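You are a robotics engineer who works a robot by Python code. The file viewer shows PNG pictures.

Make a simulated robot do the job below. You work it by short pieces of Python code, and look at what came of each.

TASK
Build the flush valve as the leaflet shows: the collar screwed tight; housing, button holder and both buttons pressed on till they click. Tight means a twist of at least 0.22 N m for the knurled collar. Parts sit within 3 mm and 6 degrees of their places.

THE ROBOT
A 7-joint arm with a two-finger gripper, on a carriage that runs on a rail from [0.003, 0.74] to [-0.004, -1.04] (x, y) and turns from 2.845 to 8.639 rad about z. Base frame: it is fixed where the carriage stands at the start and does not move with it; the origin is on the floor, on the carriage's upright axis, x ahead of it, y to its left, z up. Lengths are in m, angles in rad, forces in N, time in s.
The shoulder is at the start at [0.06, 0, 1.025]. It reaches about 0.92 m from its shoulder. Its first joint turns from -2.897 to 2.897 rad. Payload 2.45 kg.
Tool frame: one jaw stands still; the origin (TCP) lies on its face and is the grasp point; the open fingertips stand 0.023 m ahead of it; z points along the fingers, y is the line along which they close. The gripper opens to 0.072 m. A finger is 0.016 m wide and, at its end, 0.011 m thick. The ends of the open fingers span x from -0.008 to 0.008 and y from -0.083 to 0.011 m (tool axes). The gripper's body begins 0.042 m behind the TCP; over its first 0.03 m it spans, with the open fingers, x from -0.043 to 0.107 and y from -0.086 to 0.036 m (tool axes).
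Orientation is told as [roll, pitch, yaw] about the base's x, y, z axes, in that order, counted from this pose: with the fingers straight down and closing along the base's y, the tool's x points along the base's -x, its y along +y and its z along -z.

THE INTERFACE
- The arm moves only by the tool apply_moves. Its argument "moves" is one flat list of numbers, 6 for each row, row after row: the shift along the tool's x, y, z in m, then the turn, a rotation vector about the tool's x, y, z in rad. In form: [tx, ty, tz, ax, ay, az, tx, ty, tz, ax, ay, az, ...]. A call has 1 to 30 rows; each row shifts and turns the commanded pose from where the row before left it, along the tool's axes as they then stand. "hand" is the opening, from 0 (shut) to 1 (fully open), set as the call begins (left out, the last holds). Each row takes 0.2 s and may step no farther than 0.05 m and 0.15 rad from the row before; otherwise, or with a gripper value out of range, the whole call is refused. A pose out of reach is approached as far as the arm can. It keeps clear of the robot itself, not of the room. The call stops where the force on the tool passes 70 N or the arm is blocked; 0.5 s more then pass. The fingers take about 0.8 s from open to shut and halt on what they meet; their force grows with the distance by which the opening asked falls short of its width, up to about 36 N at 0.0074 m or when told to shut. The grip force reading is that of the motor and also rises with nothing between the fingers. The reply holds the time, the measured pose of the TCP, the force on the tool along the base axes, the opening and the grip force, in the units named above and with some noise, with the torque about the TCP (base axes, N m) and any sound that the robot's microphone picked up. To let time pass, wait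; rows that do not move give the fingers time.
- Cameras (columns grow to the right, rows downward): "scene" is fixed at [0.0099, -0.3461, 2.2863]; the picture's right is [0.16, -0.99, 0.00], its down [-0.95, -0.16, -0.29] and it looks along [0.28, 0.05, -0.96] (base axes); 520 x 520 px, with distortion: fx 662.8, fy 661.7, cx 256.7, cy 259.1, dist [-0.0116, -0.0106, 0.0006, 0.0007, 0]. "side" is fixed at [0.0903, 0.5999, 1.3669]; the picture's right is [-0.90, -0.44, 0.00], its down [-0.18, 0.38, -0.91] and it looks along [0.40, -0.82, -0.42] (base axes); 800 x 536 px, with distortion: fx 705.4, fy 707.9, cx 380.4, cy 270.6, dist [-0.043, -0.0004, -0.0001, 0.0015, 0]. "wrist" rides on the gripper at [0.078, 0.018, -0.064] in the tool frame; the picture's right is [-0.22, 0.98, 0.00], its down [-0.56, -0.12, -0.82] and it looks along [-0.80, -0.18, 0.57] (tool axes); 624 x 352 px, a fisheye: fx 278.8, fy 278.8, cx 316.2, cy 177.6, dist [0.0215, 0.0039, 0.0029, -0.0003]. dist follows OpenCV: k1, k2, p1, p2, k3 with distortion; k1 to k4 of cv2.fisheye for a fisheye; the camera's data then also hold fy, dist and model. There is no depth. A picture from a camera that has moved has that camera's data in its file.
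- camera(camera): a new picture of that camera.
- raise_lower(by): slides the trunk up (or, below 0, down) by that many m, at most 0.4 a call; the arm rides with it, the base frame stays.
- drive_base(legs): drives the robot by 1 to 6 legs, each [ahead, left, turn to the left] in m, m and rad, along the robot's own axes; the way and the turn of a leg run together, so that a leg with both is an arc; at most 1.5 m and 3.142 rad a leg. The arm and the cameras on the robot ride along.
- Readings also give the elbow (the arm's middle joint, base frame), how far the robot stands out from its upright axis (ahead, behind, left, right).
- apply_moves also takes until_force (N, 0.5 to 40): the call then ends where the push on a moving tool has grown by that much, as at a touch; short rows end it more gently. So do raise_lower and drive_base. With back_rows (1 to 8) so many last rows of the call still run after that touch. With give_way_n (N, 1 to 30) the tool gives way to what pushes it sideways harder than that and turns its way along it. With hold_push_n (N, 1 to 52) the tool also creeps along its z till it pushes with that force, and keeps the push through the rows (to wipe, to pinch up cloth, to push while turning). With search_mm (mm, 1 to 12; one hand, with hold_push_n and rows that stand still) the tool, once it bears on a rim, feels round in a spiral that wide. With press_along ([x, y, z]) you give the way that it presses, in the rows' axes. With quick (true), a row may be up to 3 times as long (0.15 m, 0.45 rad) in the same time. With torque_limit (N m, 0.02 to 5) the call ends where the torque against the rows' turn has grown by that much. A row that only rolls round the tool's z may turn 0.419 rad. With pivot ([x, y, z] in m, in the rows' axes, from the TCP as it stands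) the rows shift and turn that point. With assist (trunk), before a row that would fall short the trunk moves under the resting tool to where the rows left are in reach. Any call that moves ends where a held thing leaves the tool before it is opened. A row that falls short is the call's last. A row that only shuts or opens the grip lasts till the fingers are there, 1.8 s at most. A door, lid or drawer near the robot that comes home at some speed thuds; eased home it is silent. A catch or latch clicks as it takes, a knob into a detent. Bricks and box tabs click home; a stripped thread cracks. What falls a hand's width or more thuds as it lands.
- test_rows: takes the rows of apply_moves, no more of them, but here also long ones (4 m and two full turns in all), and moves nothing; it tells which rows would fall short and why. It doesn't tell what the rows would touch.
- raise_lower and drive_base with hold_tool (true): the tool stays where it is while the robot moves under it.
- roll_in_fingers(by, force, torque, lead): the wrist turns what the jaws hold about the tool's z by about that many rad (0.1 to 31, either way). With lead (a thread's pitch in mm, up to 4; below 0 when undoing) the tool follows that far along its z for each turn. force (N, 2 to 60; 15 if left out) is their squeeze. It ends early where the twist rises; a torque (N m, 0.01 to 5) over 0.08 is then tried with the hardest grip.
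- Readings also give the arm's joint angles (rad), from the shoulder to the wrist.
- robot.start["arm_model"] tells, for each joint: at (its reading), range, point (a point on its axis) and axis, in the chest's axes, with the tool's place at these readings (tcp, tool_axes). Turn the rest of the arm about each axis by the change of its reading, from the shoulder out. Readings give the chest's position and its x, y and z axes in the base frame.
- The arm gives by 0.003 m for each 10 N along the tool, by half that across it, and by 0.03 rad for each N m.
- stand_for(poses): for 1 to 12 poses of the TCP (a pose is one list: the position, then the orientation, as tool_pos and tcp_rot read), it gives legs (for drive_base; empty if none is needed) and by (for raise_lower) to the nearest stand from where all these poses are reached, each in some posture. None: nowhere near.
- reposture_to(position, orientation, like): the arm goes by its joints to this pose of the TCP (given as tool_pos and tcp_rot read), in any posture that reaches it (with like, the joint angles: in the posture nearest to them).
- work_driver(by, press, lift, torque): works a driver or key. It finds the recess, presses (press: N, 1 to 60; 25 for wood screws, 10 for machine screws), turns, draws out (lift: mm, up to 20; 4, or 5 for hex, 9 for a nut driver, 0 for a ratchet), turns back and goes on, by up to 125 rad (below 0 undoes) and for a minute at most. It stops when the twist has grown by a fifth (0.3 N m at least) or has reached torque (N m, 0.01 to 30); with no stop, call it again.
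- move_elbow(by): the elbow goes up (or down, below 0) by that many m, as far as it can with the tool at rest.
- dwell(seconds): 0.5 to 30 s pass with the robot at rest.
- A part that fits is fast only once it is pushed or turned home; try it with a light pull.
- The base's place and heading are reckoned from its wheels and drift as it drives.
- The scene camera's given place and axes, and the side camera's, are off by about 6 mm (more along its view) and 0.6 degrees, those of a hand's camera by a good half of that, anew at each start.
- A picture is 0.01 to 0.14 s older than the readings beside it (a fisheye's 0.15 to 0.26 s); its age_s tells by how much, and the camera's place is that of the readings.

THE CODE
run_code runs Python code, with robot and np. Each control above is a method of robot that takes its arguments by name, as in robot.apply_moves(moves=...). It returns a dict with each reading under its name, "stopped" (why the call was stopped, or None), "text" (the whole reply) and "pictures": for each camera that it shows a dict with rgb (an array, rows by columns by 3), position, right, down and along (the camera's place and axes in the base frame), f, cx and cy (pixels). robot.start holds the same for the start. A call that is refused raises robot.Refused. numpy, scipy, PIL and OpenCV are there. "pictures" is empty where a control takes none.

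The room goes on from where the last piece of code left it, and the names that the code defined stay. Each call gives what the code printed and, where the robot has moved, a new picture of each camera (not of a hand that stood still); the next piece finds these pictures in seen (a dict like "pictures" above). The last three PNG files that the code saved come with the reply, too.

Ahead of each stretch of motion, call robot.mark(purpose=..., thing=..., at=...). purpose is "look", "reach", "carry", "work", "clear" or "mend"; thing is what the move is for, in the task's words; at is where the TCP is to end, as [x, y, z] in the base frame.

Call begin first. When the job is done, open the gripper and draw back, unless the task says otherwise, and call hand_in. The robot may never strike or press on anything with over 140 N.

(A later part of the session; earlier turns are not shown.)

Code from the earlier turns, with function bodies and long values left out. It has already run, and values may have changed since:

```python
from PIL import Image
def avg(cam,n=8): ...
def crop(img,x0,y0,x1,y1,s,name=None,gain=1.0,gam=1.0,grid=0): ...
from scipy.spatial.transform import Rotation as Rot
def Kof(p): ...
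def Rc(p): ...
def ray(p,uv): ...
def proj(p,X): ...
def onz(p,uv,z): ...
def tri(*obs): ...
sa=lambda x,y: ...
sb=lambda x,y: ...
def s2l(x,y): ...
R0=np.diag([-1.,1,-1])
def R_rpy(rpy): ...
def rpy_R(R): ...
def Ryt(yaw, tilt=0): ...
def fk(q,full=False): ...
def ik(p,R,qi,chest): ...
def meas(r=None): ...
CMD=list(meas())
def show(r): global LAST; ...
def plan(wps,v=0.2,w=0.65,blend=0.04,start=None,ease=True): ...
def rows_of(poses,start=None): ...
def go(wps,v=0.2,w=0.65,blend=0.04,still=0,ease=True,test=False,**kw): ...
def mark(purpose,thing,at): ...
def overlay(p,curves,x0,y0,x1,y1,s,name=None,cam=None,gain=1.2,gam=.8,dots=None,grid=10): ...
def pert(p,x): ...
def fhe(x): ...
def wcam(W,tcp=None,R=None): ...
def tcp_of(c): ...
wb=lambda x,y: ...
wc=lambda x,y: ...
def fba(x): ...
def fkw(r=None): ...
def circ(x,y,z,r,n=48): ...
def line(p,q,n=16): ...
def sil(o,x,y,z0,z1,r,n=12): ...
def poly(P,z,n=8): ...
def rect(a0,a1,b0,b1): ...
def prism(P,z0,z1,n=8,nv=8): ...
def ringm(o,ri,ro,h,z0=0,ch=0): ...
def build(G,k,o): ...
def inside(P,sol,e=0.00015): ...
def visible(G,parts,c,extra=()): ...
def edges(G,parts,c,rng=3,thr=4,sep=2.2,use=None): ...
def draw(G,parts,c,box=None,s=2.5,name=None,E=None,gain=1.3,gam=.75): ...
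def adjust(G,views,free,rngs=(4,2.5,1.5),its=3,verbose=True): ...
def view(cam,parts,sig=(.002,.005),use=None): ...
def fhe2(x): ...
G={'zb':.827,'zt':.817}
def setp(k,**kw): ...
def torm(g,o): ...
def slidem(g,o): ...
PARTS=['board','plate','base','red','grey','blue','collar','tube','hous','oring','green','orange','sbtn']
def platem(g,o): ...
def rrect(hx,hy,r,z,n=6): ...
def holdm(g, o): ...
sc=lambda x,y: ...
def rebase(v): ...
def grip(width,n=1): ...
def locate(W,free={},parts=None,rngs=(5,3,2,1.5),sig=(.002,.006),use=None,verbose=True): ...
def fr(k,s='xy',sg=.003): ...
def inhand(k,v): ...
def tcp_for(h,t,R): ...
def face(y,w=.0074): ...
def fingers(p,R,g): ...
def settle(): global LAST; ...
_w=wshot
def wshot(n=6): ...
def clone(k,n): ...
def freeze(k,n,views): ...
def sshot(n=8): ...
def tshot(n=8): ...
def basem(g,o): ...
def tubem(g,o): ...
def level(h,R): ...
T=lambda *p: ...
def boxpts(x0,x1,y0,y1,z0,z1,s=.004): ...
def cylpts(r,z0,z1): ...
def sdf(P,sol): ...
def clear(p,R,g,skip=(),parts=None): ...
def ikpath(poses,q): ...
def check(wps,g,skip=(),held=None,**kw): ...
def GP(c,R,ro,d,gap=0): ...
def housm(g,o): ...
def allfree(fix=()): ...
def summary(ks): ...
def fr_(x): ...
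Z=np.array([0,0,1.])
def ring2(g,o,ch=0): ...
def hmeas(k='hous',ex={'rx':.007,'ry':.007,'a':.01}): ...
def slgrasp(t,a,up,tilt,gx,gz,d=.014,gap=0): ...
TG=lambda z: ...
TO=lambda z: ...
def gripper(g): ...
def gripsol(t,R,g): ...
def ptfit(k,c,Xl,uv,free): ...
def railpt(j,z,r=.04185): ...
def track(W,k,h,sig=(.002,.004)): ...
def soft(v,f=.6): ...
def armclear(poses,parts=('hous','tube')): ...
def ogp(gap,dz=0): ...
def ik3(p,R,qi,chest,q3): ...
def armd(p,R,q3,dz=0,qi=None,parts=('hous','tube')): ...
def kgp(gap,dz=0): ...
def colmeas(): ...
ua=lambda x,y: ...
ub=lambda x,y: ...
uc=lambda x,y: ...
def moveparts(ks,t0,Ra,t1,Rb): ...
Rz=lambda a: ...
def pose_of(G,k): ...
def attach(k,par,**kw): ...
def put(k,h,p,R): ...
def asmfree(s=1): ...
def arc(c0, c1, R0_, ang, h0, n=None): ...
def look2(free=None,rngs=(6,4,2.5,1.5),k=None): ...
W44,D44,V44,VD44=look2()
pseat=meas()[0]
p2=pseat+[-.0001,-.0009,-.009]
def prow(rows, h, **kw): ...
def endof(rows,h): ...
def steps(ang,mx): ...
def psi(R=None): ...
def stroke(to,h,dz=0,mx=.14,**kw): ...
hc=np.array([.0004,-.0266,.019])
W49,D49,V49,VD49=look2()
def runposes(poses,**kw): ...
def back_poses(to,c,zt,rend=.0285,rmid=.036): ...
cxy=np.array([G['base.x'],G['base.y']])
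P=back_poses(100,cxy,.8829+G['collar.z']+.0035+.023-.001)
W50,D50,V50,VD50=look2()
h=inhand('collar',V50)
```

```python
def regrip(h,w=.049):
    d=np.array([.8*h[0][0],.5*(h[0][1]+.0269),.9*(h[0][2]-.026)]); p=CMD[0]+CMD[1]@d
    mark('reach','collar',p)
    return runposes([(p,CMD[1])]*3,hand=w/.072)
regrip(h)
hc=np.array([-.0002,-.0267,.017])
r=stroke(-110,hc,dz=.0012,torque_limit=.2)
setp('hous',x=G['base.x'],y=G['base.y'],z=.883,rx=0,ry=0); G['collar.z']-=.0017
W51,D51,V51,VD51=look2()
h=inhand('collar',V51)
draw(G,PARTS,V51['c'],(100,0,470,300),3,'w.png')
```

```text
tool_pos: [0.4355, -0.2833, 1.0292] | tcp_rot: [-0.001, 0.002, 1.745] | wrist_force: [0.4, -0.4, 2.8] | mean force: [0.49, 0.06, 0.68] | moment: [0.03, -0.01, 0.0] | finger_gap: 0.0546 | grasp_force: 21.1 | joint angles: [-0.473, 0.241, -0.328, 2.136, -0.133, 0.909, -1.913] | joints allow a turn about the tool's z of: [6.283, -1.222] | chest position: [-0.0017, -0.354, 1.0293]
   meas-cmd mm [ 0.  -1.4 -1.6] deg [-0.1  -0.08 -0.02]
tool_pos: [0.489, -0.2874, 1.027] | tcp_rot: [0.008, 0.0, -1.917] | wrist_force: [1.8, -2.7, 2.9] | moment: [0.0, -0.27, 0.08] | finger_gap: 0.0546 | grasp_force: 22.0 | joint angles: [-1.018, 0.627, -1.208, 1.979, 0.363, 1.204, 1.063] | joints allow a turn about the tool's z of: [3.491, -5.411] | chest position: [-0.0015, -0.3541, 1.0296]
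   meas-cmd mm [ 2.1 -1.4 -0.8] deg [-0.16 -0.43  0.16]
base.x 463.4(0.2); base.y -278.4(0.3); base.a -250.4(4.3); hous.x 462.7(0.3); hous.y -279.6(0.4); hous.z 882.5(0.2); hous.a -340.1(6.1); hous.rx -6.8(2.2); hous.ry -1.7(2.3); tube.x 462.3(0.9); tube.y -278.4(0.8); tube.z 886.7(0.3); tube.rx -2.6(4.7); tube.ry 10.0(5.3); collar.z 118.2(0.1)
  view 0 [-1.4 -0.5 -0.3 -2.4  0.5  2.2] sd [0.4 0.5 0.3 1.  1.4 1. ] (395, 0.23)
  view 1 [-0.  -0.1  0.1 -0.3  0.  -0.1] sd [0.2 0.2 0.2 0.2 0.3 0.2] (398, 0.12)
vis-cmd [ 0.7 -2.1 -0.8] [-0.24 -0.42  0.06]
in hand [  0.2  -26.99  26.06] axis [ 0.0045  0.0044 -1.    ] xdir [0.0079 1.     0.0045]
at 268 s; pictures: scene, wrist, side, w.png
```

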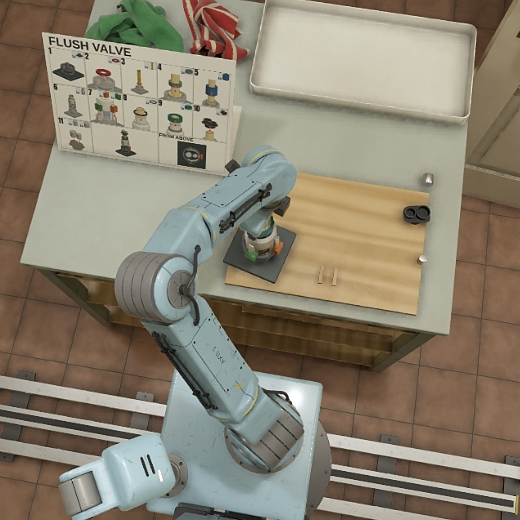

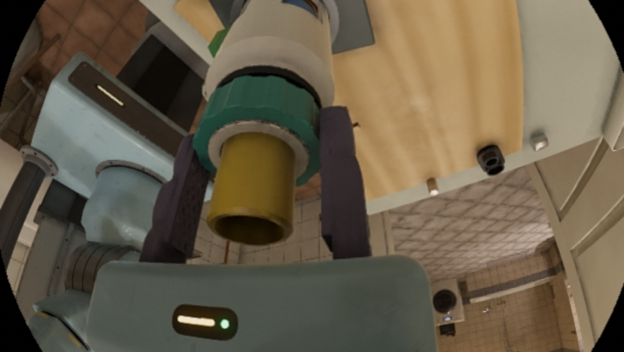

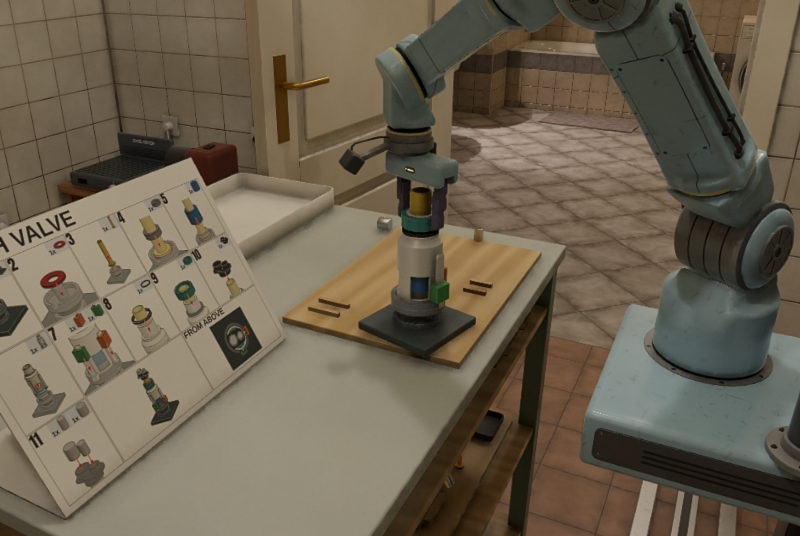

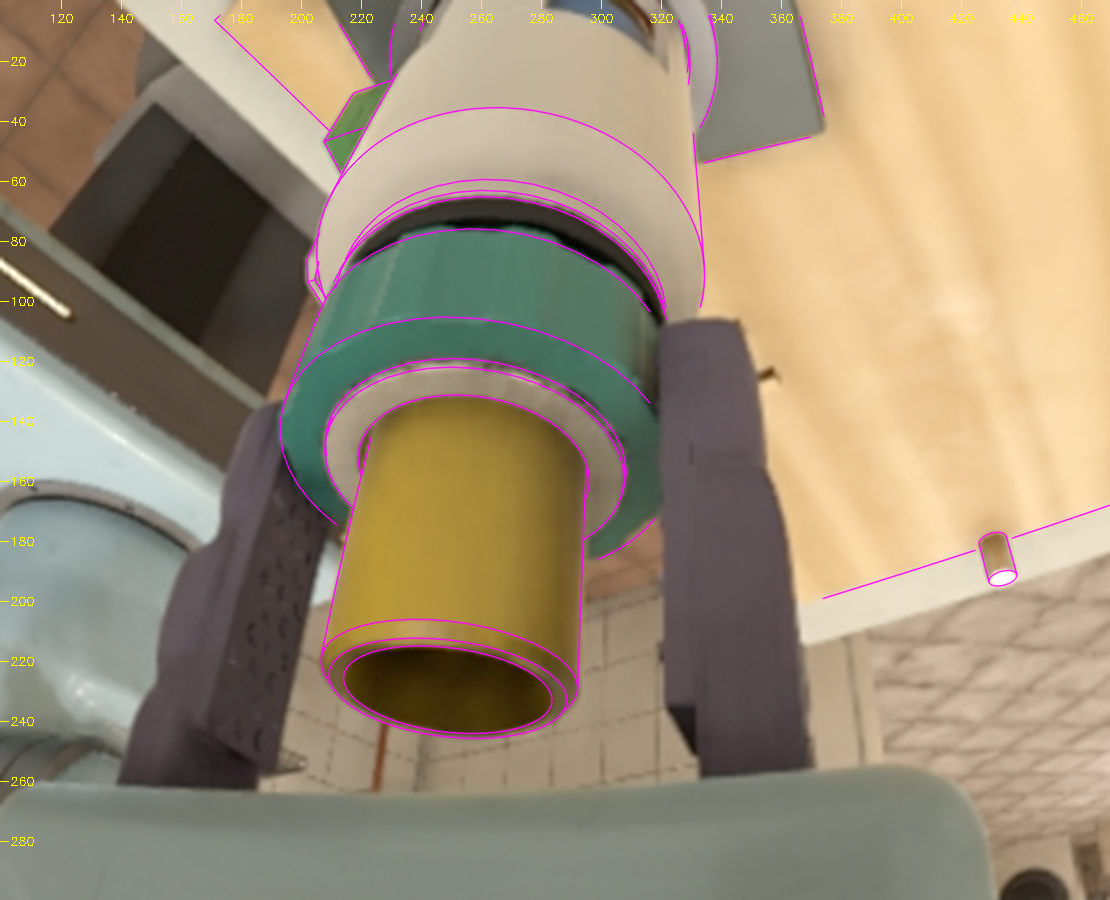

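```python
def cycle(a,b,tl=.2,w=.049):
    global Wc,Dc,Vc,VDc
    cxy=np.array([G['base.x'],G['base.y']])
    P=back_poses(a,cxy+[-.0003,.0008],.8829+G['collar.z']+.026+.0015)
    mark('reach','collar',P[-1][0])
    r=runposes(P,hand=1.0)
    if r['stopped']: return
    Wc,Dc,Vc,VDc=look2(); h=inhand('collar',Vc)
    if abs(h[0][0])>.004 or abs(h[0][1]+.028)>.003 or abs(h[0][2]-.026)>.005: print('odd'); return
    regrip(h,w)
    r=stroke(b,np.array([0,-.0268,.017]),dz=.001,torque_limit=tl)
    setp('hous',x=G['base.x'],y=G['base.y'],z=.883,rx=0,ry=0); G['collar.z']-=.0025*(a-psi())/360
    Wc,Dc,Vc,VDc=look2(); h=inhand('collar',Vc)
    draw(G,PARTS,Vc['c'],(100,0,470,300),3,'w.png')
cycle(125,-100)
```

```text
tool_pos: [0.4384, -0.2962, 1.0247] | tcp_rot: [0.001, 0.0, 2.182] | wrist_force: [0.7, 0.4, -0.2] | moment: [0.0, -0.03, 0.0] | finger_gap: 0.0715 | grasp_force: 0.0 | joint angles: [-0.367, 0.244, -0.243, 2.138, -0.154, 0.895, -2.353] | joints allow a turn about the tool's z of: [6.283, -0.698] | chest position: [-0.0015, -0.354, 1.0288]
   meas-cmd mm [-1.3 -2.2 -3.9] deg [-0.03  0.05  0.02]
base.x 463.4(0.2); base.y -278.0(0.3); base.a -243.6(4.3); hous.x 462.4(0.2); hous.y -277.5(0.4); hous.z 882.4(0.3); hous.a -322.0(3.5); hous.rx 4.2(4.1); hous.ry 0.3(2.3); tube.x 463.0(0.6); tube.y -279.6(1.1); tube.z 886.9(0.4); tube.rx -0.3(6.7); tube.ry 1.4(4.2); collar.z 118.2(0.1)
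  view 0 [1.2 1.3 0.3 0.  4.1 3.5] sd [0.5 0.9 0.6 3.7 1.9 2.7] (353, 0.22)
  view 1 [-0.  -0.1  0.1 -0.2 -0.  -0. ] sd [0.2 0.2 0.2 0.2 0.3 0.2] (406, 0.13)
vis-cmd [-1.  -1.2 -3.2] [-0.06  0.12  0.22]
in hand [ -0.32 -29.32  24.65] axis [ 0.0032  0.0045 -1.    ] xdir [ 0.8056 -0.5925 -0.0001]
tool_pos: [0.439, -0.294, 1.0256] | tcp_rot: [-0.001, 0.002, 2.182] | wrist_force: [-0.6, -0.2, 0.2] | mean force: [0.62, 0.09, 0.02] | moment: [0.01, 0.01, -0.01] | finger_gap: 0.0537 | grasp_force: 20.9 | joint angles: [-0.368, 0.243, -0.241, 2.133, -0.157, 0.901, -2.349] | joints allow a turn about the tool's z of: [6.283, -0.698] | chest position: [-0.0016, -0.354, 1.0288]
   meas-cmd mm [-1.6 -0.9 -4.2] deg [-0.06 -0.11  0.02]
tool_pos: [0.4883, -0.2848, 1.0245] | tcp_rot: [0.004, 0.002, -1.747] | wrist_force: [2.3, 0.2, 5.2] | moment: [0.01, -0.24, 0.01] | finger_gap: 0.0537 | grasp_force: 20.7 | joint angles: [-0.998, 0.606, -1.162, 1.977, 0.349, 1.18, 0.932] | joints allow a turn about the tool's z of: [3.665, -5.236] | chest position: [-0.0017, -0.354, 1.029]
   meas-cmd mm [-0.6 -2.4 -2.4] deg [ 0.07 -0.25 -0.1 ]
base.x 463.3(0.2); base.y -278.4(0.3); base.a -248.2(4.4); hous.x 462.6(0.2); hous.y -279.7(0.5); hous.z 882.3(0.2); hous.a -340.2(6.1); hous.rx -3.6(2.6); hous.ry 3.3(2.2); tube.x 463.2(0.8); tube.y -277.2(0.9); tube.z 886.9(0.3); tube.rx -0.5(4.8); tube.ry 7.6(4.8); collar.z 116.1(0.1)
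  view 0 [ 0.5  0.4 -0.4 -0.8 -0.7 -0.5] sd [0.4 0.5 0.3 1.  1.5 1. ] (413, 0.24)
  view 1 [-0.  -0.1  0.1 -0.3 -0.  -0. ] sd [0.2 0.2 0.2 0.2 0.3 0.2] (415, 0.13)
vis-cmd [-0.1 -2.1 -2.8] [ 0.02 -0.28 -0.13]
in hand [  0.52 -26.49  25.68] axis [ 0.0054  0.0074 -1.    ] xdir [-0.1627  0.9867  0.0064]
at 284 s; pictures: scene, wrist, side, w.png
```

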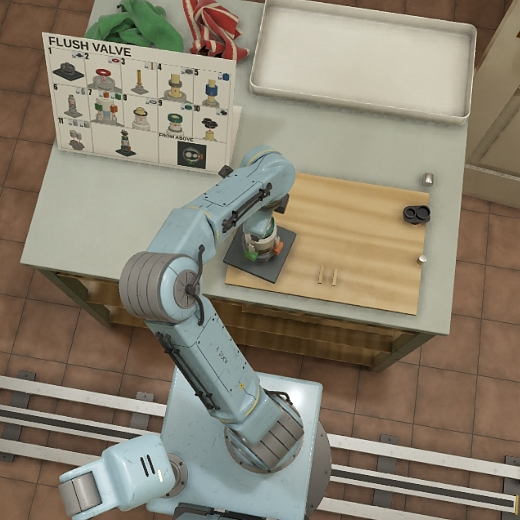

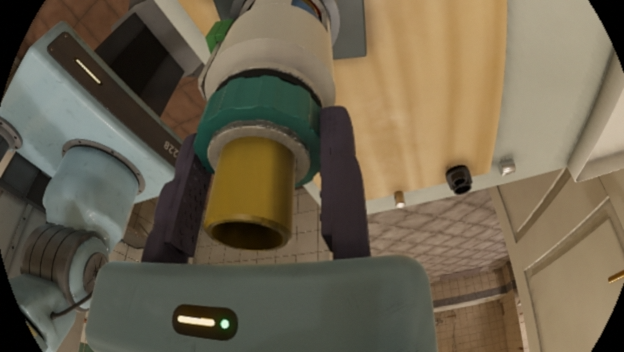

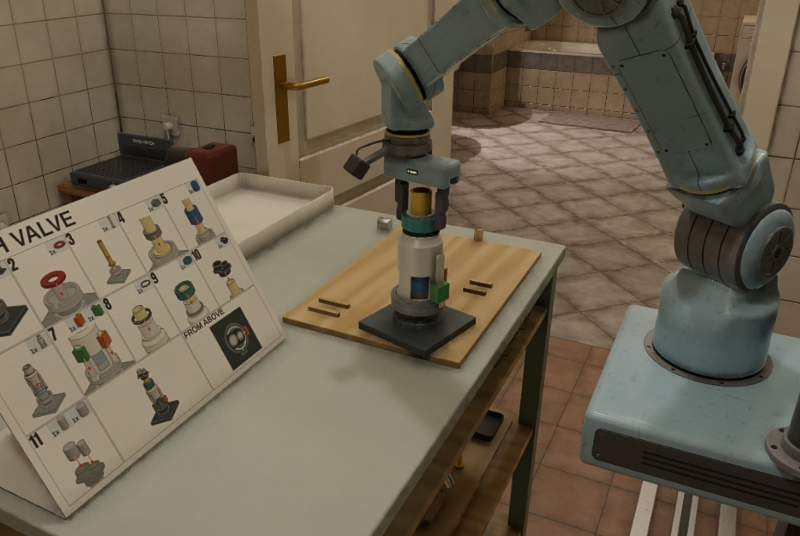

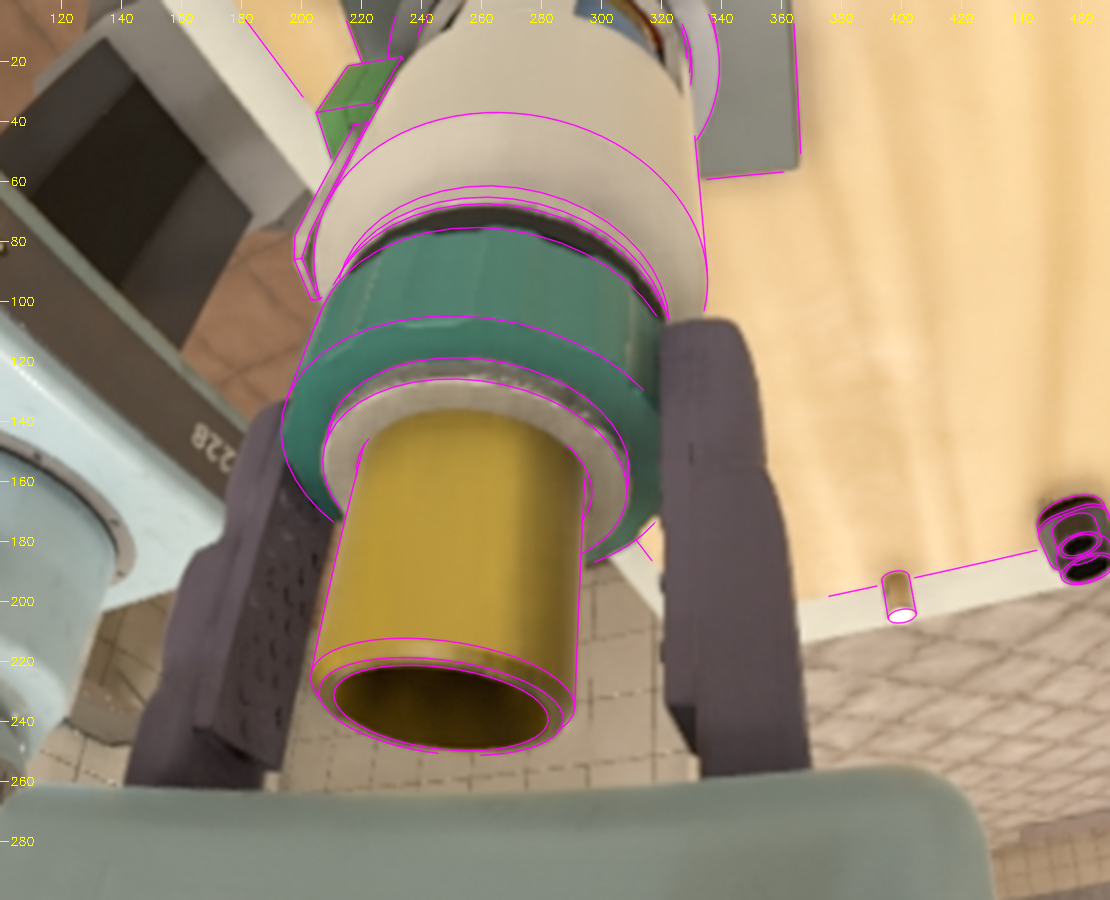

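```python
CMD[0]=CMD[0]+[-.0005,-.0010,-.0028]
def cycle(a,b,tl=.2,w=.049):
    global Wc,Dc,Vc,VDc
    cxy=np.array([G['base.x'],G['base.y']])
    P=back_poses(a,cxy+[-.0003,.0003],.8826+G['collar.z']+.027)
    mark('reach','collar',P[-1][0])
    r=runposes(P,hand=1.0)
    if r['stopped']: return
    Wc,Dc,Vc,VDc=look2(); h=inhand('collar',Vc)
    if abs(h[0][0])>.004 or abs(h[0][1]+.028)>.003 or abs(h[0][2]-.026)>.005: print('odd'); return
    regrip(h,w)
    r=stroke(b,np.array([0,-.0268,.017]),dz=.0005,torque_limit=tl)
    setp('hous',x=G['base.x'],y=G['base.y'],z=.8826,rx=0,ry=0); G['collar.z']-=.003*(a-psi())/360
    Wc,Dc,Vc,VDc=look2(); h=inhand('collar',Vc)
    draw(G,PARTS,Vc['c'],(100,0,470,300),3,'w.png')
cycle(115,-50)
```

```text
tool_pos: [0.4362, -0.291, 1.0261] | tcp_rot: [-0.002, 0.001, 2.007] | wrist_force: [-0.5, 0.1, -0.5] | moment: [0.02, 0.0, -0.01] | finger_gap: 0.0722 | grasp_force: 0.2 | joint angles: [-0.386, 0.239, -0.251, 2.145, -0.152, 0.89, -2.164] | joints allow a turn about the tool's z of: [6.283, -0.873] | chest position: [-0.0016, -0.354, 1.0295]
   meas-cmd mm [-1.  -0.8  0.4] deg [-0.   -0.13 -0.01]
base.x 463.3(0.2); base.y -278.1(0.3); base.a -245.2(4.7); hous.x 462.4(0.2); hous.y -277.7(0.4); hous.z 882.6(0.3); hous.a -334.3(3.5); hous.rx 5.0(4.0); hous.ry 0.3(1.8); tube.x 462.5(0.6); tube.y -278.9(1.1); tube.z 887.0(0.3); tube.rx 3.5(6.7); tube.ry 1.0(4.1); collar.z 115.8(0.1)
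  view 0 [ 0.5  0.8 -0.1 -0.7  1.9  3.1] sd [0.5 0.8 0.6 3.7 1.5 2.8] (398, 0.22)
  view 1 [-0.  -0.   0.1 -0.3 -0.  -0. ] sd [0.2 0.2 0.2 0.2 0.3 0.2] (417, 0.12)
vis-cmd [-0.7 -0.2  0.3] [-0.04 -0.02  0.06]
in hand [  0.01 -28.73  27.5 ] axis [ 0.0055  0.0018 -1.    ] xdir [ 0.6973 -0.7168  0.0025]
tool_pos: [0.4377, -0.2912, 1.0244] | tcp_rot: [-0.002, 0.001, 2.005] | wrist_force: [0.2, -0.6, -0.8] | mean force: [0.03, 0.55, 0.67] | moment: [0.03, -0.01, -0.02] | finger_gap: 0.0546 | grasp_force: 21.1 | joint angles: [-0.386, 0.244, -0.25, 2.142, -0.148, 0.888, -2.164] | joints allow a turn about the tool's z of: [6.283, -0.873] | chest position: [-0.0016, -0.354, 1.0295]
   meas-cmd mm [-0.3 -1.4  0.1] deg [-0.   -0.13 -0.12]
tool_pos: [0.4815, -0.2616, 1.0236] | tcp_rot: [-0.003, 0.001, -0.871] | wrist_force: [-0.3, 2.6, 3.4] | moment: [0.06, 0.03, 0.02] | finger_gap: 0.0542 | grasp_force: 20.0 | joint angles: [-0.911, 0.482, -0.909, 1.983, 0.195, 1.063, 0.326] | joints allow a turn about the tool's z of: [4.363, -4.538] | chest position: [-0.0017, -0.3539, 1.0292]
   meas-cmd mm [-1.3 -0.4  1.1] deg [-0.07  0.17  0.1 ]
base.x 463.2(0.2); base.y -278.7(0.3); base.a -253.5(4.0); hous.x 462.5(0.2); hous.y -278.6(0.5); hous.z 882.7(0.3); hous.a -355.1(5.1); hous.rx 6.0(2.7); hous.ry -3.3(1.9); tube.x 461.7(0.6); tube.y -276.9(1.0); tube.z 887.1(0.3); tube.rx -2.8(5.0); tube.ry 1.1(3.9); collar.z 114.6(0.1)
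  view 0 [ 0.3  0.3 -0.3 -1.1 -3.6 -2.7] sd [0.4 0.5 0.3 1.5 1.2 1.6] (371, 0.19)
  view 1 [-0.  -0.1  0.1 -0.3 -0.  -0. ] sd [0.2 0.2 0.2 0.2 0.3 0.2] (436, 0.14)
vis-cmd [-0.8 -0.1  1. ] [-0.23 -0.19 -0.12]
in hand [ -0.83 -26.73  26.13] axis [-0.0076 -0.0063 -1.    ] xdir [-0.868   0.4966  0.0035]
at 297 s; pictures: scene, wrist, side, w.png
```

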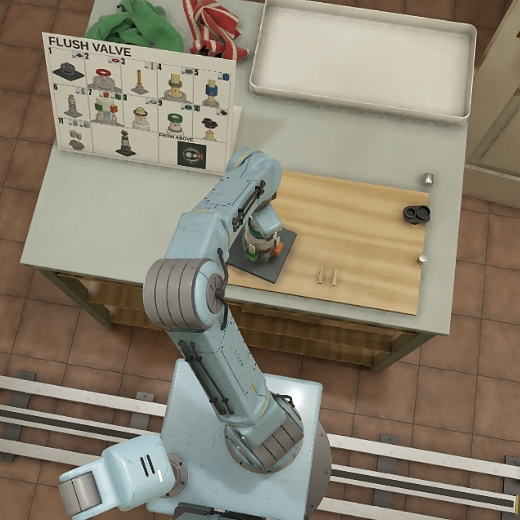

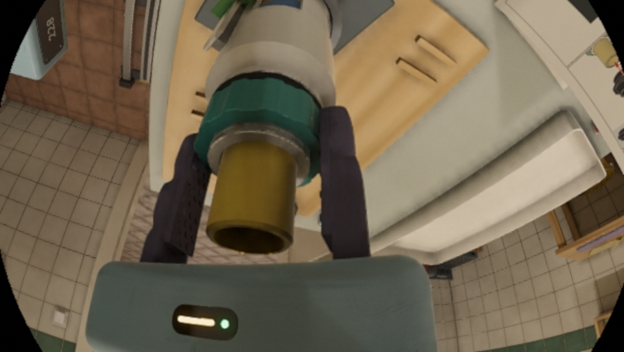

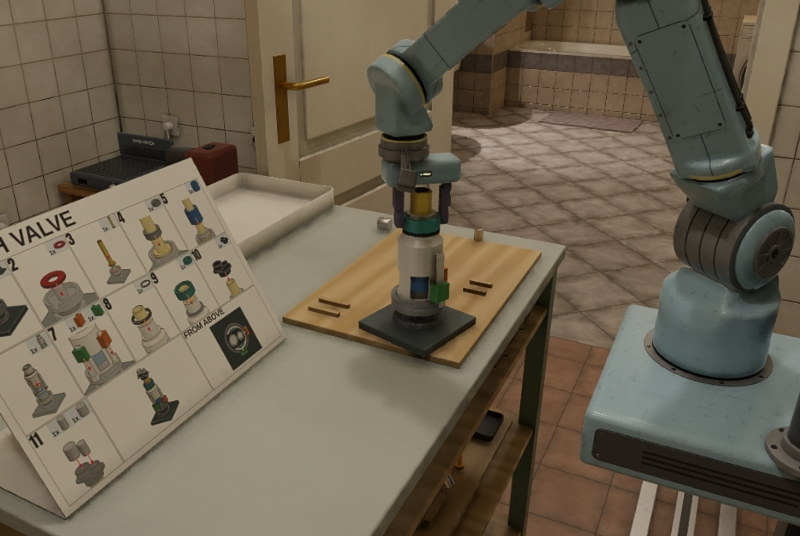

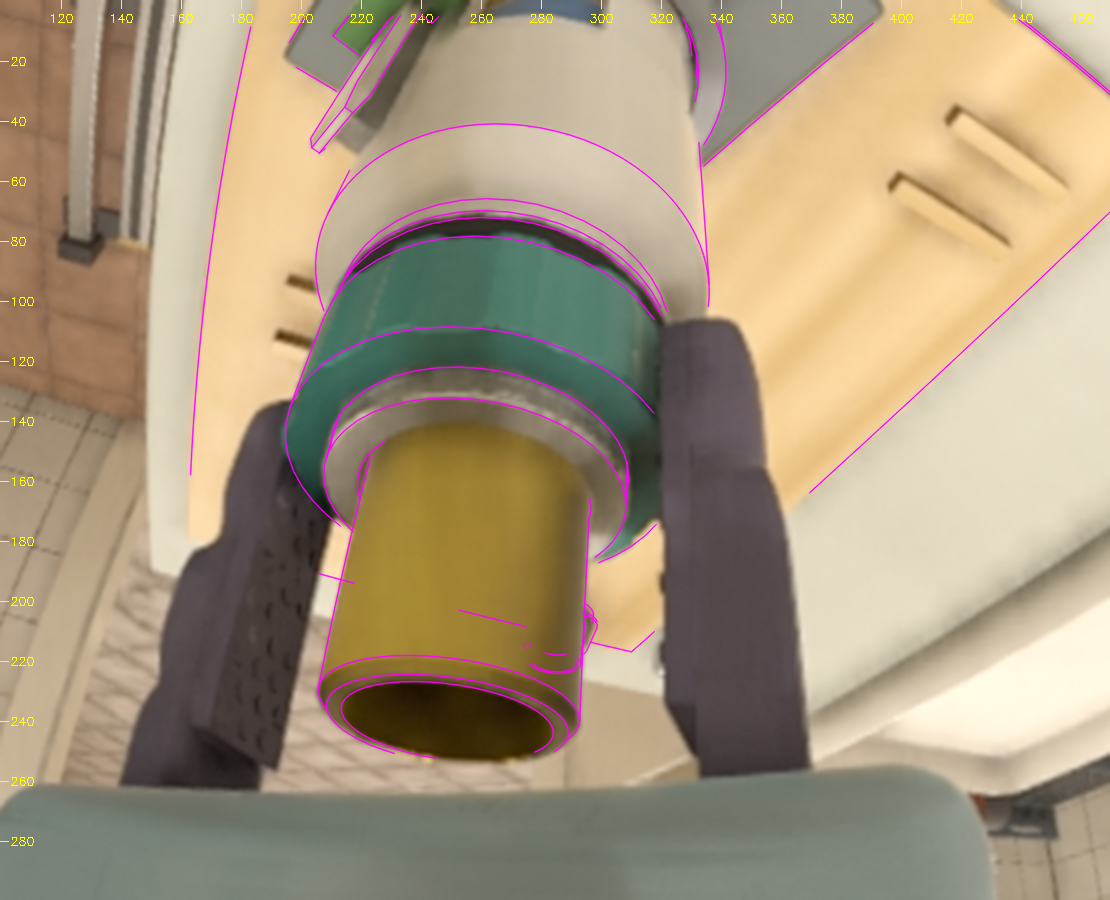

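```python
tn=pose_of(G,'hous'); cn=tn[0]+tn[1][:,2]*.135; print(cn)
Rn=Ryt(-30,0); zn=.8827+.1324+.023+.001
pn=np.r_[cn[:2],zn]+Rn@[0,.0213,0]
mark('mend','housing',pn)
P=[(CMD[0]+CMD[1]@[0,.002,0],CMD[1])]*2
P+=plan([(np.r_[cn[:2],zn+.0015]+Rn@[0,.0305,0],Rn),(pn,Rn)],v=.03,blend=.001,start=P[-1])
runposes(P,hand=.061/.072)
W52,D52,V52,VD52=look2(); h=inhand('hous',V52)
print('neck centre at tips',(h[0]+h[1][:,2]*.135)*1e3,'tip local z',h[0][2]-.023)
draw(G,PARTS,V52['c'],(100,0,470,300),3,'w.png')
```

```text
[ 0.4621 -0.2794  1.0177]
tool_pos: [0.4726, -0.2595, 1.0396] | tcp_rot: [-0.002, -0.001, -0.524] | wrist_force: [1.8, 0.7, 0.5] | moment: [0.0, -0.03, -0.03] | finger_gap: 0.0608 | grasp_force: 0.1 | joint angles: [-0.881, 0.398, -0.829, 1.993, 0.084, 1.059, 0.093] | joints allow a turn about the tool's z of: [4.712, -3.491] | chest position: [-0.0015, -0.354, 1.0292] | heard: snap
   meas-cmd mm [-0.1  1.4  0.5] deg [-0.13  0.01 -0.02]
base.x 463.4(0.2); base.y -278.5(0.3); base.a -252.8(4.9); hous.x 462.3(0.3); hous.y -277.6(0.5); hous.z 882.6(0.3); hous.a -330.5(5.3); hous.rx 6.0(3.0); hous.ry 2.9(2.2); tube.x 461.0(0.8); tube.y -276.6(0.9); tube.z 887.4(0.3); tube.rx -2.9(4.8); tube.ry 1.3(4.8); collar.z 114.6(0.1)
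  view 0 [-0.4 -0.4 -0.5 -1.9 -2.5 -3.6] sd [0.4 0.5 0.3 1.1 1.3 1.2] (325, 0.16)
  view 1 [-0.  -0.   0.1 -0.3 -0.  -0. ] sd [0.2 0.2 0.2 0.2 0.3 0.2] (435, 0.13)
vis-cmd [-0.7  0.7  0.1] [-0.25 -0.26 -0.29]
in hand [  0.6  -19.68 156.67] axis [-0.0116 -0.0052 -0.9999] xdir [-0.9804  0.1969  0.0104]
neck centre at tips [ -0.9711 -20.3777  21.6789] tip local z 0.13366793282097672
at 300 s; pictures: scene, wrist, side, w.png
```

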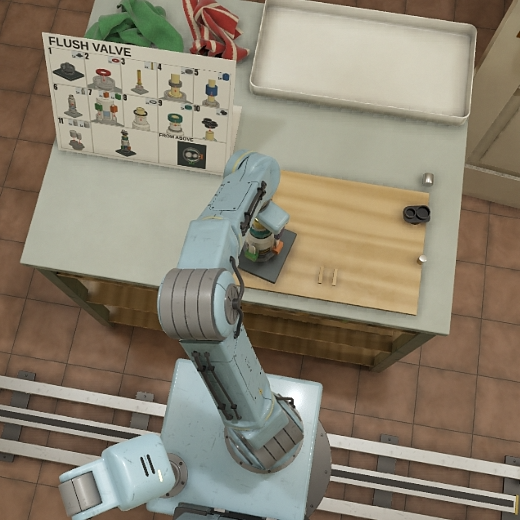

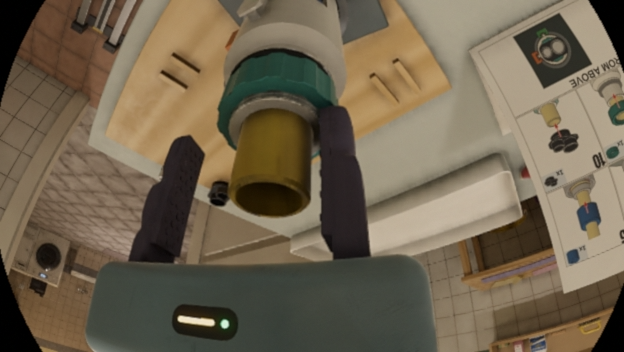

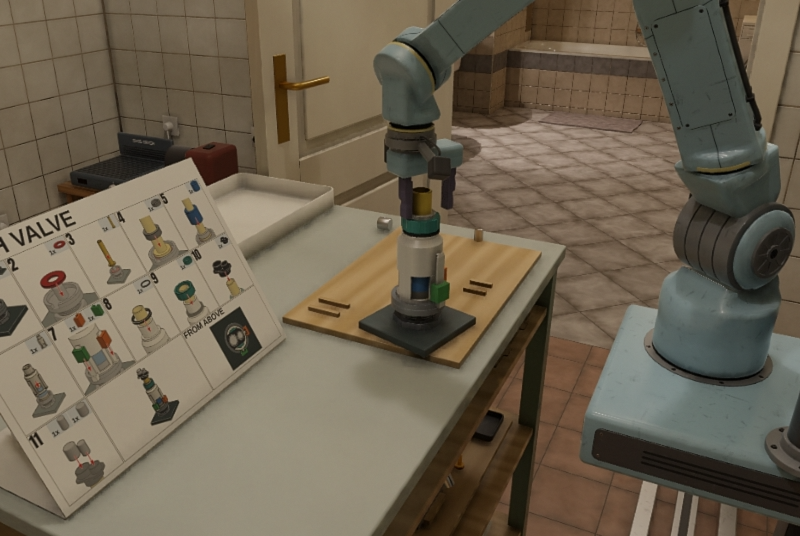

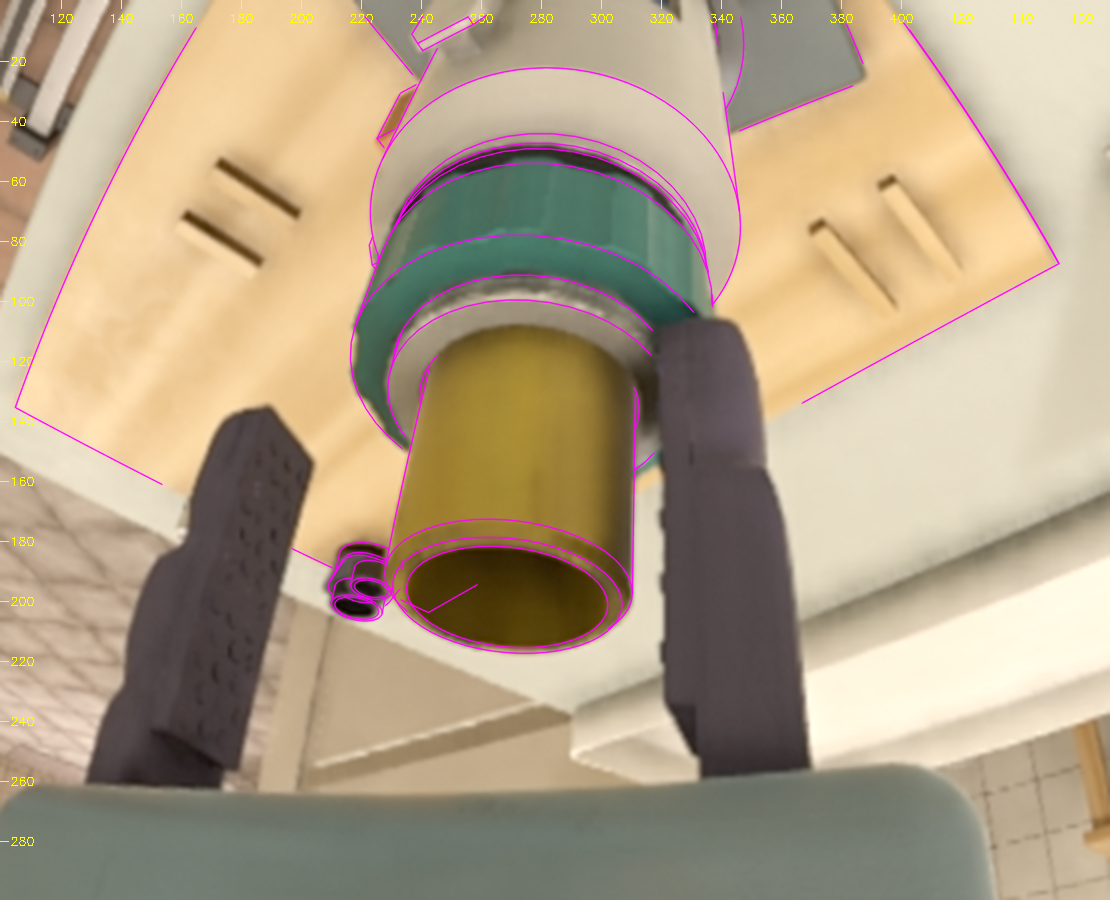

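```python
W53=_w(8); D53=sshot(12)
for a0 in (-.33,-.25):
    setp('hous',a=a0)
    V53=view(wcam(W53),PARTS,(.002,.006),None); VD53=view(D53,PARTS,(.0002,.0003),None)
    adjust(G,[V53,VD53],asmfree(1),rngs=(6,4,2.5,1.5))
draw(G,PARTS,VD53['c'],(350,220,490,370),7,'d.png')
im=np.hstack([crop(D['rgbf'],400,235,460,325,9,gain=1.4,gam=.75) for D in (D44,D53)]); Image.fromarray(im).save('d2.png')
```

```text
base.x 463.5(0.2); base.y -278.5(0.3); base.a -251.3(4.8); hous.x 462.8(0.3); hous.y -278.6(0.5); hous.z 882.6(0.3); hous.a -332.5(5.5); hous.rx -3.0(3.4); hous.ry -2.3(2.4); tube.x 460.7(0.8); tube.y -276.6(0.9); tube.z 887.7(0.3); tube.rx -2.4(4.9); tube.ry 3.1(4.8); collar.z 115.3(0.2)
  view 0 [-0.4 -0.5 -0.1 -1.2 -1.8 -2.8] sd [0.4 0.5 0.3 1.1 1.3 1.2] (326, 0.2)
  view 1 [-0.  -0.   0.1 -0.3 -0.  -0. ] sd [0.2 0.2 0.2 0.2 0.3 0.2] (426, 0.13)
base.x 463.5(0.2); base.y -278.5(0.3); base.a -251.3(4.9); hous.x 463.0(0.3); hous.y -279.0(0.6); hous.z 882.7(0.3); hous.a -317.8(6.8); hous.rx -5.8(3.5); hous.ry -3.5(2.5); tube.x 460.6(0.8); tube.y -276.6(1.0); tube.z 887.7(0.3); tube.rx -2.0(4.9); tube.ry 3.9(4.8); collar.z 115.5(0.2)
  view 0 [-0.4 -0.7 -0.2 -1.1 -1.6 -2.8] sd [0.4 0.5 0.3 1.1 1.3 1.3] (326, 0.2)
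  view 1 [-0.  -0.   0.1 -0.3 -0.  -0. ] sd [0.2 0.2 0.2 0.2 0.3 0.2] (427, 0.13)
at 300 s; pictures: d.png, d2.png
```

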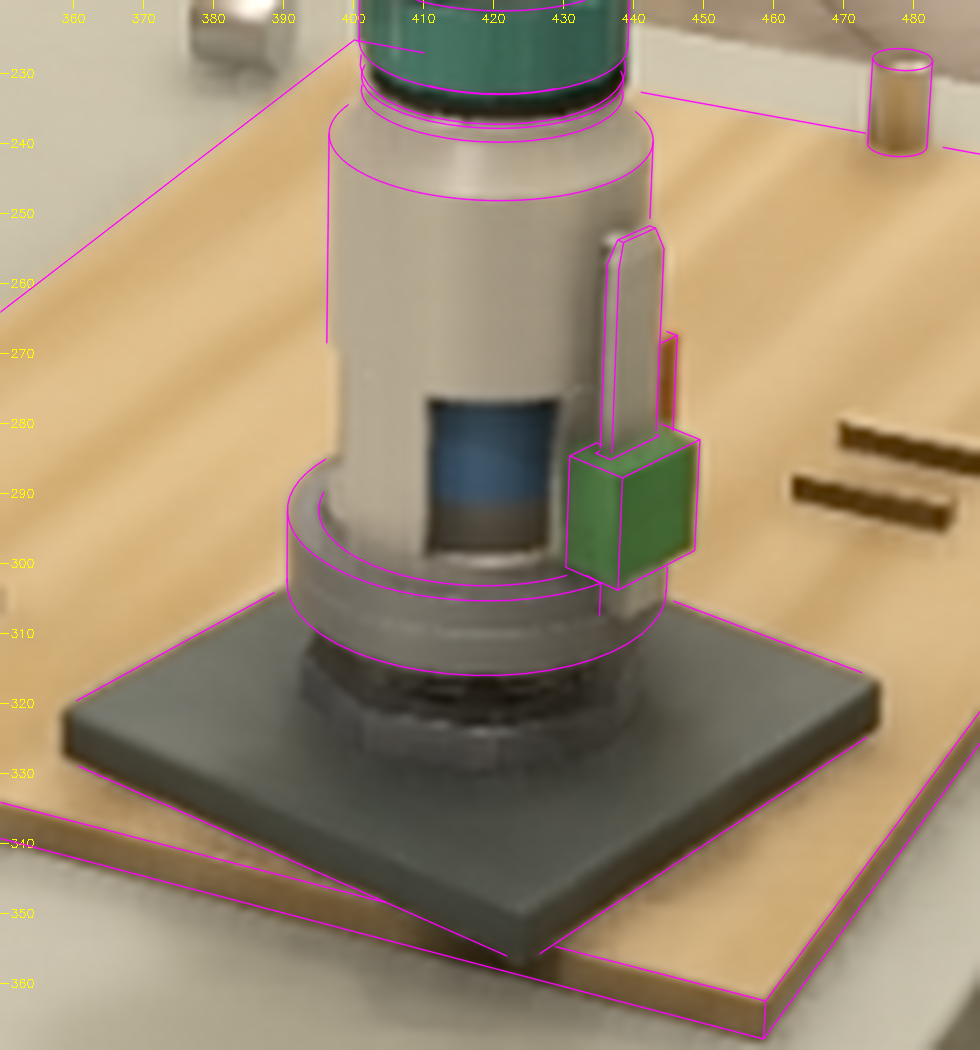

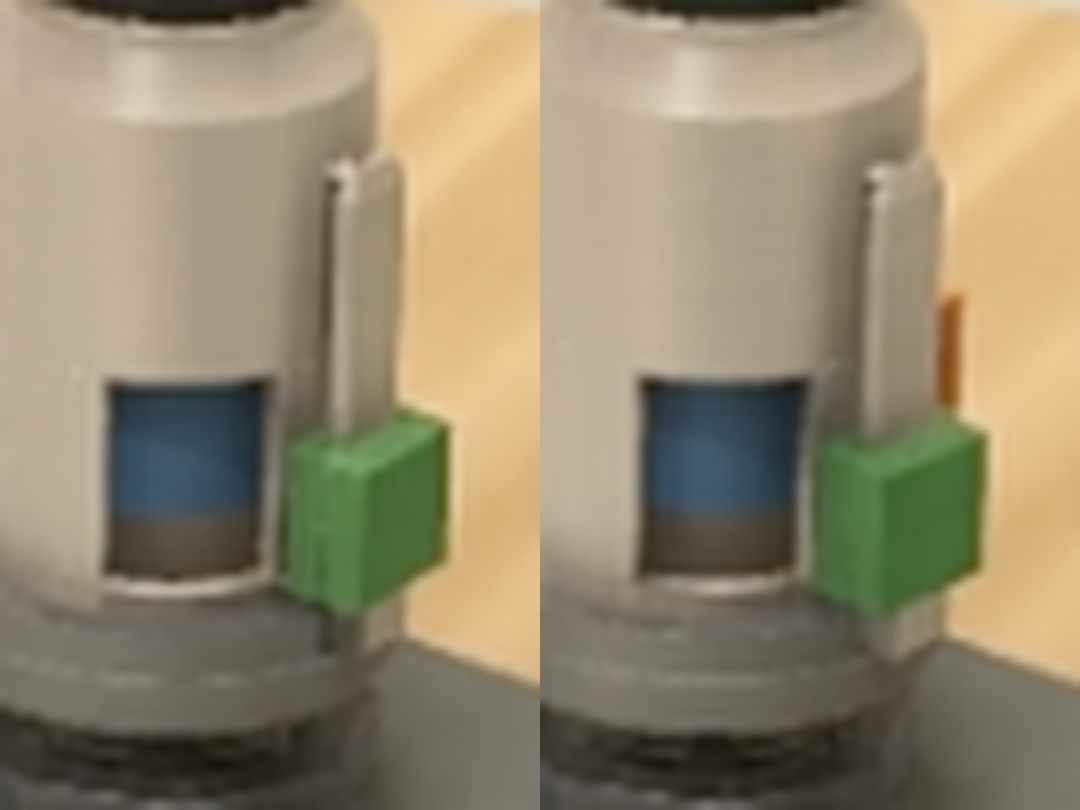

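```python
mark('mend','housing',CMD[0])
p=CMD[0]+CMD[1]@[-.0007,.0004,.0003]
runposes([(p,CMD[1])]*3,hand=.0345/.072)
pn0=CMD[0].copy()
r=go([(pn0+Z*.002,None)],v=.01,blend=.0005,still=3)
```

```text
tool_pos: [0.4731, -0.2614, 1.0398] | tcp_rot: [-0.001, -0.003, -0.525] | wrist_force: [-0.8, 0.2, 2.7] | mean force: [-0.64, 0.68, 2.56] | moment: [0.02, 0.01, -0.03] | finger_gap: 0.04 | grasp_force: 28.0 | joint angles: [-0.876, 0.4, -0.827, 1.991, 0.086, 1.059, 0.089] | joints allow a turn about the tool's z of: [4.712, -3.491] | chest position: [-0.0018, -0.354, 1.0292] | heard: pop
   meas-cmd mm [-0.5 -0.5  1. ] deg [-0.14 -0.12 -0.08]
tool_pos: [0.4749, -0.2607, 1.0389] | tcp_rot: [0.001, -0.001, -0.525] | wrist_force: [-0.6, 1.0, 0.7] | mean force: [-0.34, 0.3, 0.33] | moment: [0.04, -0.01, -0.04] | finger_gap: 0.04 | grasp_force: 27.6 | joint angles: [-0.876, 0.398, -0.827, 1.99, 0.084, 1.063, 0.089] | joints allow a turn about the tool's z of: [4.712, -3.491] | chest position: [-0.0016, -0.354, 1.0292]
   meas-cmd mm [ 1.3  0.2 -1.9] deg [ 0.02 -0.08 -0.08]
at 302 s; pictures: scene, wrist, side
```

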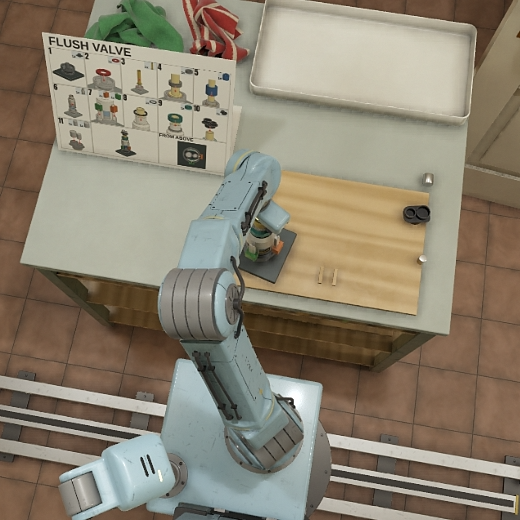

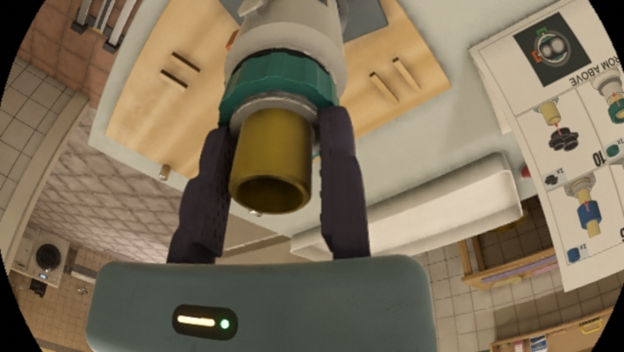

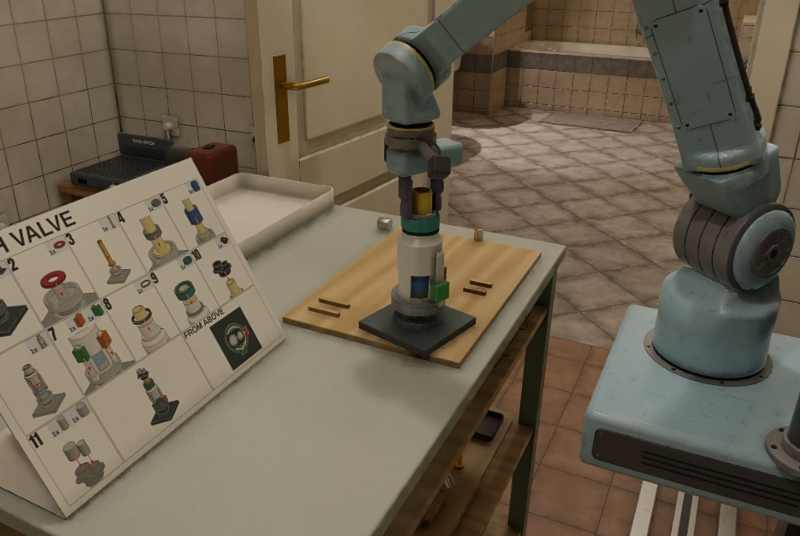

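```python
W54,D54,V54,VD54=look2(); hn=inhand('hous',V54)
soft(V54,.5)
da=-.2515-G['hous.a']; c0=CMD[0]+CMD[1]@hn[0]; print(da,c0)
R1=level(hn,Rot.from_euler('z',da).as_matrix()@CMD[1]); BX,BY=.4634,-.2783
p1=tcp_for(hn,[BX,BY,.8945],R1)
mark('mend','housing',p1)
go([(CMD[0]+Z*.003,None),(p1,R1)],v=.015,w=.15,blend=.001)
put('hous',hn,*CMD)
W55,D55,V55,VD55=look2(); hn=inhand('hous',V55)
```

```text
base.x 463.5(0.2); base.y -278.5(0.3); base.a -249.8(4.7); hous.x 463.5(0.3); hous.y -278.5(0.5); hous.z 883.9(0.3); hous.a -334.8(5.8); hous.rx 3.5(3.7); hous.ry -3.3(2.6); tube.x 459.6(0.7); tube.y -275.7(1.0); tube.z 888.3(0.3); tube.rx 1.8(5.1); tube.ry 7.6(4.3); collar.z 114.7(0.2)
  view 0 [-2.3 -0.3  1.8 -1.4 -1.9 -2.5] sd [0.4 0.5 0.3 1.1 1.4 1.2] (353, 0.22)
  view 1 [ 0.  -0.   0.1 -0.2 -0.1 -0. ] sd [0.2 0.2 0.2 0.2 0.3 0.2] (440, 0.13)
vis-cmd [-1.  -0.3  0.1] [-0.06 -0.19 -0.22]
in hand [ -0.33 -19.6  156.99] axis [-0.0022 -0.0039 -1.    ] xdir [-0.9815  0.1915  0.0014]
vis-cmd [-1.  -0.3  0.1] [-0.06 -0.19 -0.22]
0.08326632956594043 [ 0.4637 -0.2783  0.8838]
tool_pos: [0.4712, -0.26, 1.0509] | tcp_rot: [-0.006, -0.004, -0.444] | wrist_force: [0.3, 0.2, -0.8] | moment: [0.0, -0.05, -0.03] | finger_gap: 0.04 | grasp_force: 28.0 | joint angles: [-0.881, 0.372, -0.817, 1.979, 0.035, 1.086, 0.044] | joints allow a turn about the tool's z of: [4.887, -3.491] | chest position: [-0.0016, -0.3539, 1.0292]
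   meas-cmd mm [-0.2 -0.3 -0.5] deg [-0.15 -0.04 -0.1 ]
base.x 463.4(0.2); base.y -278.7(0.3); base.a -250.2(5.4); hous.x 463.7(0.3); hous.y -280.2(0.5); hous.z 894.8(0.3); hous.a -249.6(6.2); hous.rx -17.2(3.1); hous.ry -7.3(2.8); tube.x 460.0(0.9); tube.y -276.7(1.1); tube.z 888.7(0.4); tube.rx -3.0(5.9); tube.ry 1.6(4.9); collar.z 116.0(0.2)
  view 0 [-0.8  0.3  0.2  0.4 -5.1 -1.7] sd [0.4 0.6 0.4 1.  1.4 1.2] (358, 0.16)
  view 1 [ 0.  -0.   0.1 -0.3 -0.1 -0. ] sd [0.2 0.2 0.2 0.2 0.3 0.2] (402, 0.12)
vis-cmd [-0.7 -0.3 -0.1] [-0.13 -0.33 -0.2 ]
in hand [ -1.   -20.68 156.57] axis [ 0.0055  0.0089 -0.9999] xdir [-0.9808  0.195  -0.0037]
at 305 s; pictures: scene, wrist, side
```

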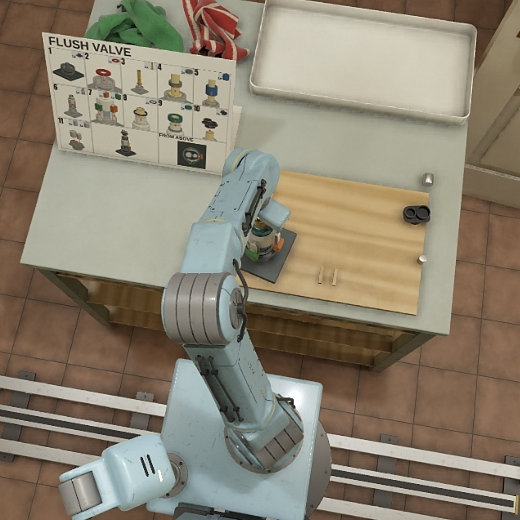

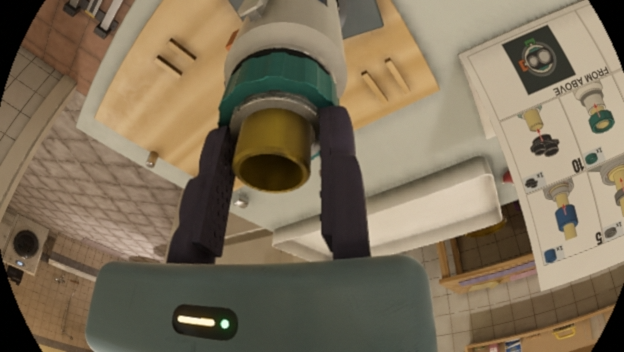

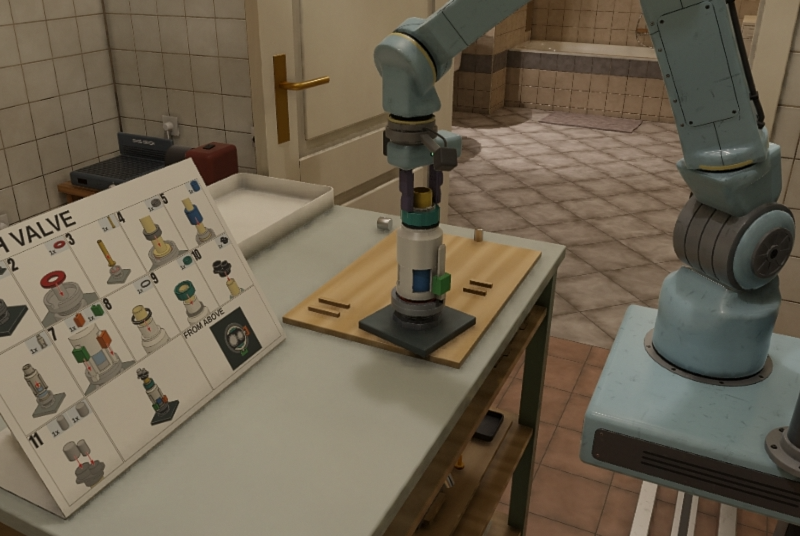

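```python
G['collar.z']=.1146; setp('hous',x=BX,y=BY,rx=0,ry=0); setp('tube',x=BX,y=BY,z=.8874,rx=0,ry=0)
V55=view(wcam(W55),PARTS,(.002,.006),None); VD55=view(D55,PARTS,(.0002,.0003),None)
adjust(G,[V55,VD55],{**fr('hous','xyzauv',.002),**fr('tube','uv'),'tube.z':.001},rngs=(4,2.5,1.5,1.2))
hn=inhand('hous',V55)
draw(G,PARTS,V55['c'],(150,0,420,220),4,'w.png')
draw(G,PARTS,VD55['c'],(370,180,470,330),7,'d.png')
```

```text
hous.x 463.1(0.3); hous.y -278.7(0.4); hous.z 894.4(0.3); hous.a -247.4(6.1); hous.rx -2.3(3.2); hous.ry -1.3(2.8); tube.rx 0.9(2.6); tube.ry -2.8(2.4); tube.z 887.2(0.4)
  view 0 [-0.9  0.4  0.1  0.1 -5.5 -2. ] sd [0.4 0.4 0.3 1.  1.4 1.1] (328, 0.23)
  view 1 [ 0.  -0.   0.1 -0.3 -0.1  0. ] sd [0.2 0.2 0.2 0.2 0.3 0.2] (393, 0.08)
in hand [  0.15 -19.69 156.87] axis [-0.0067 -0.002  -1.    ] xdir [-0.9803  0.1974  0.0062]
at 305 s; pictures: w.png, d.png
```

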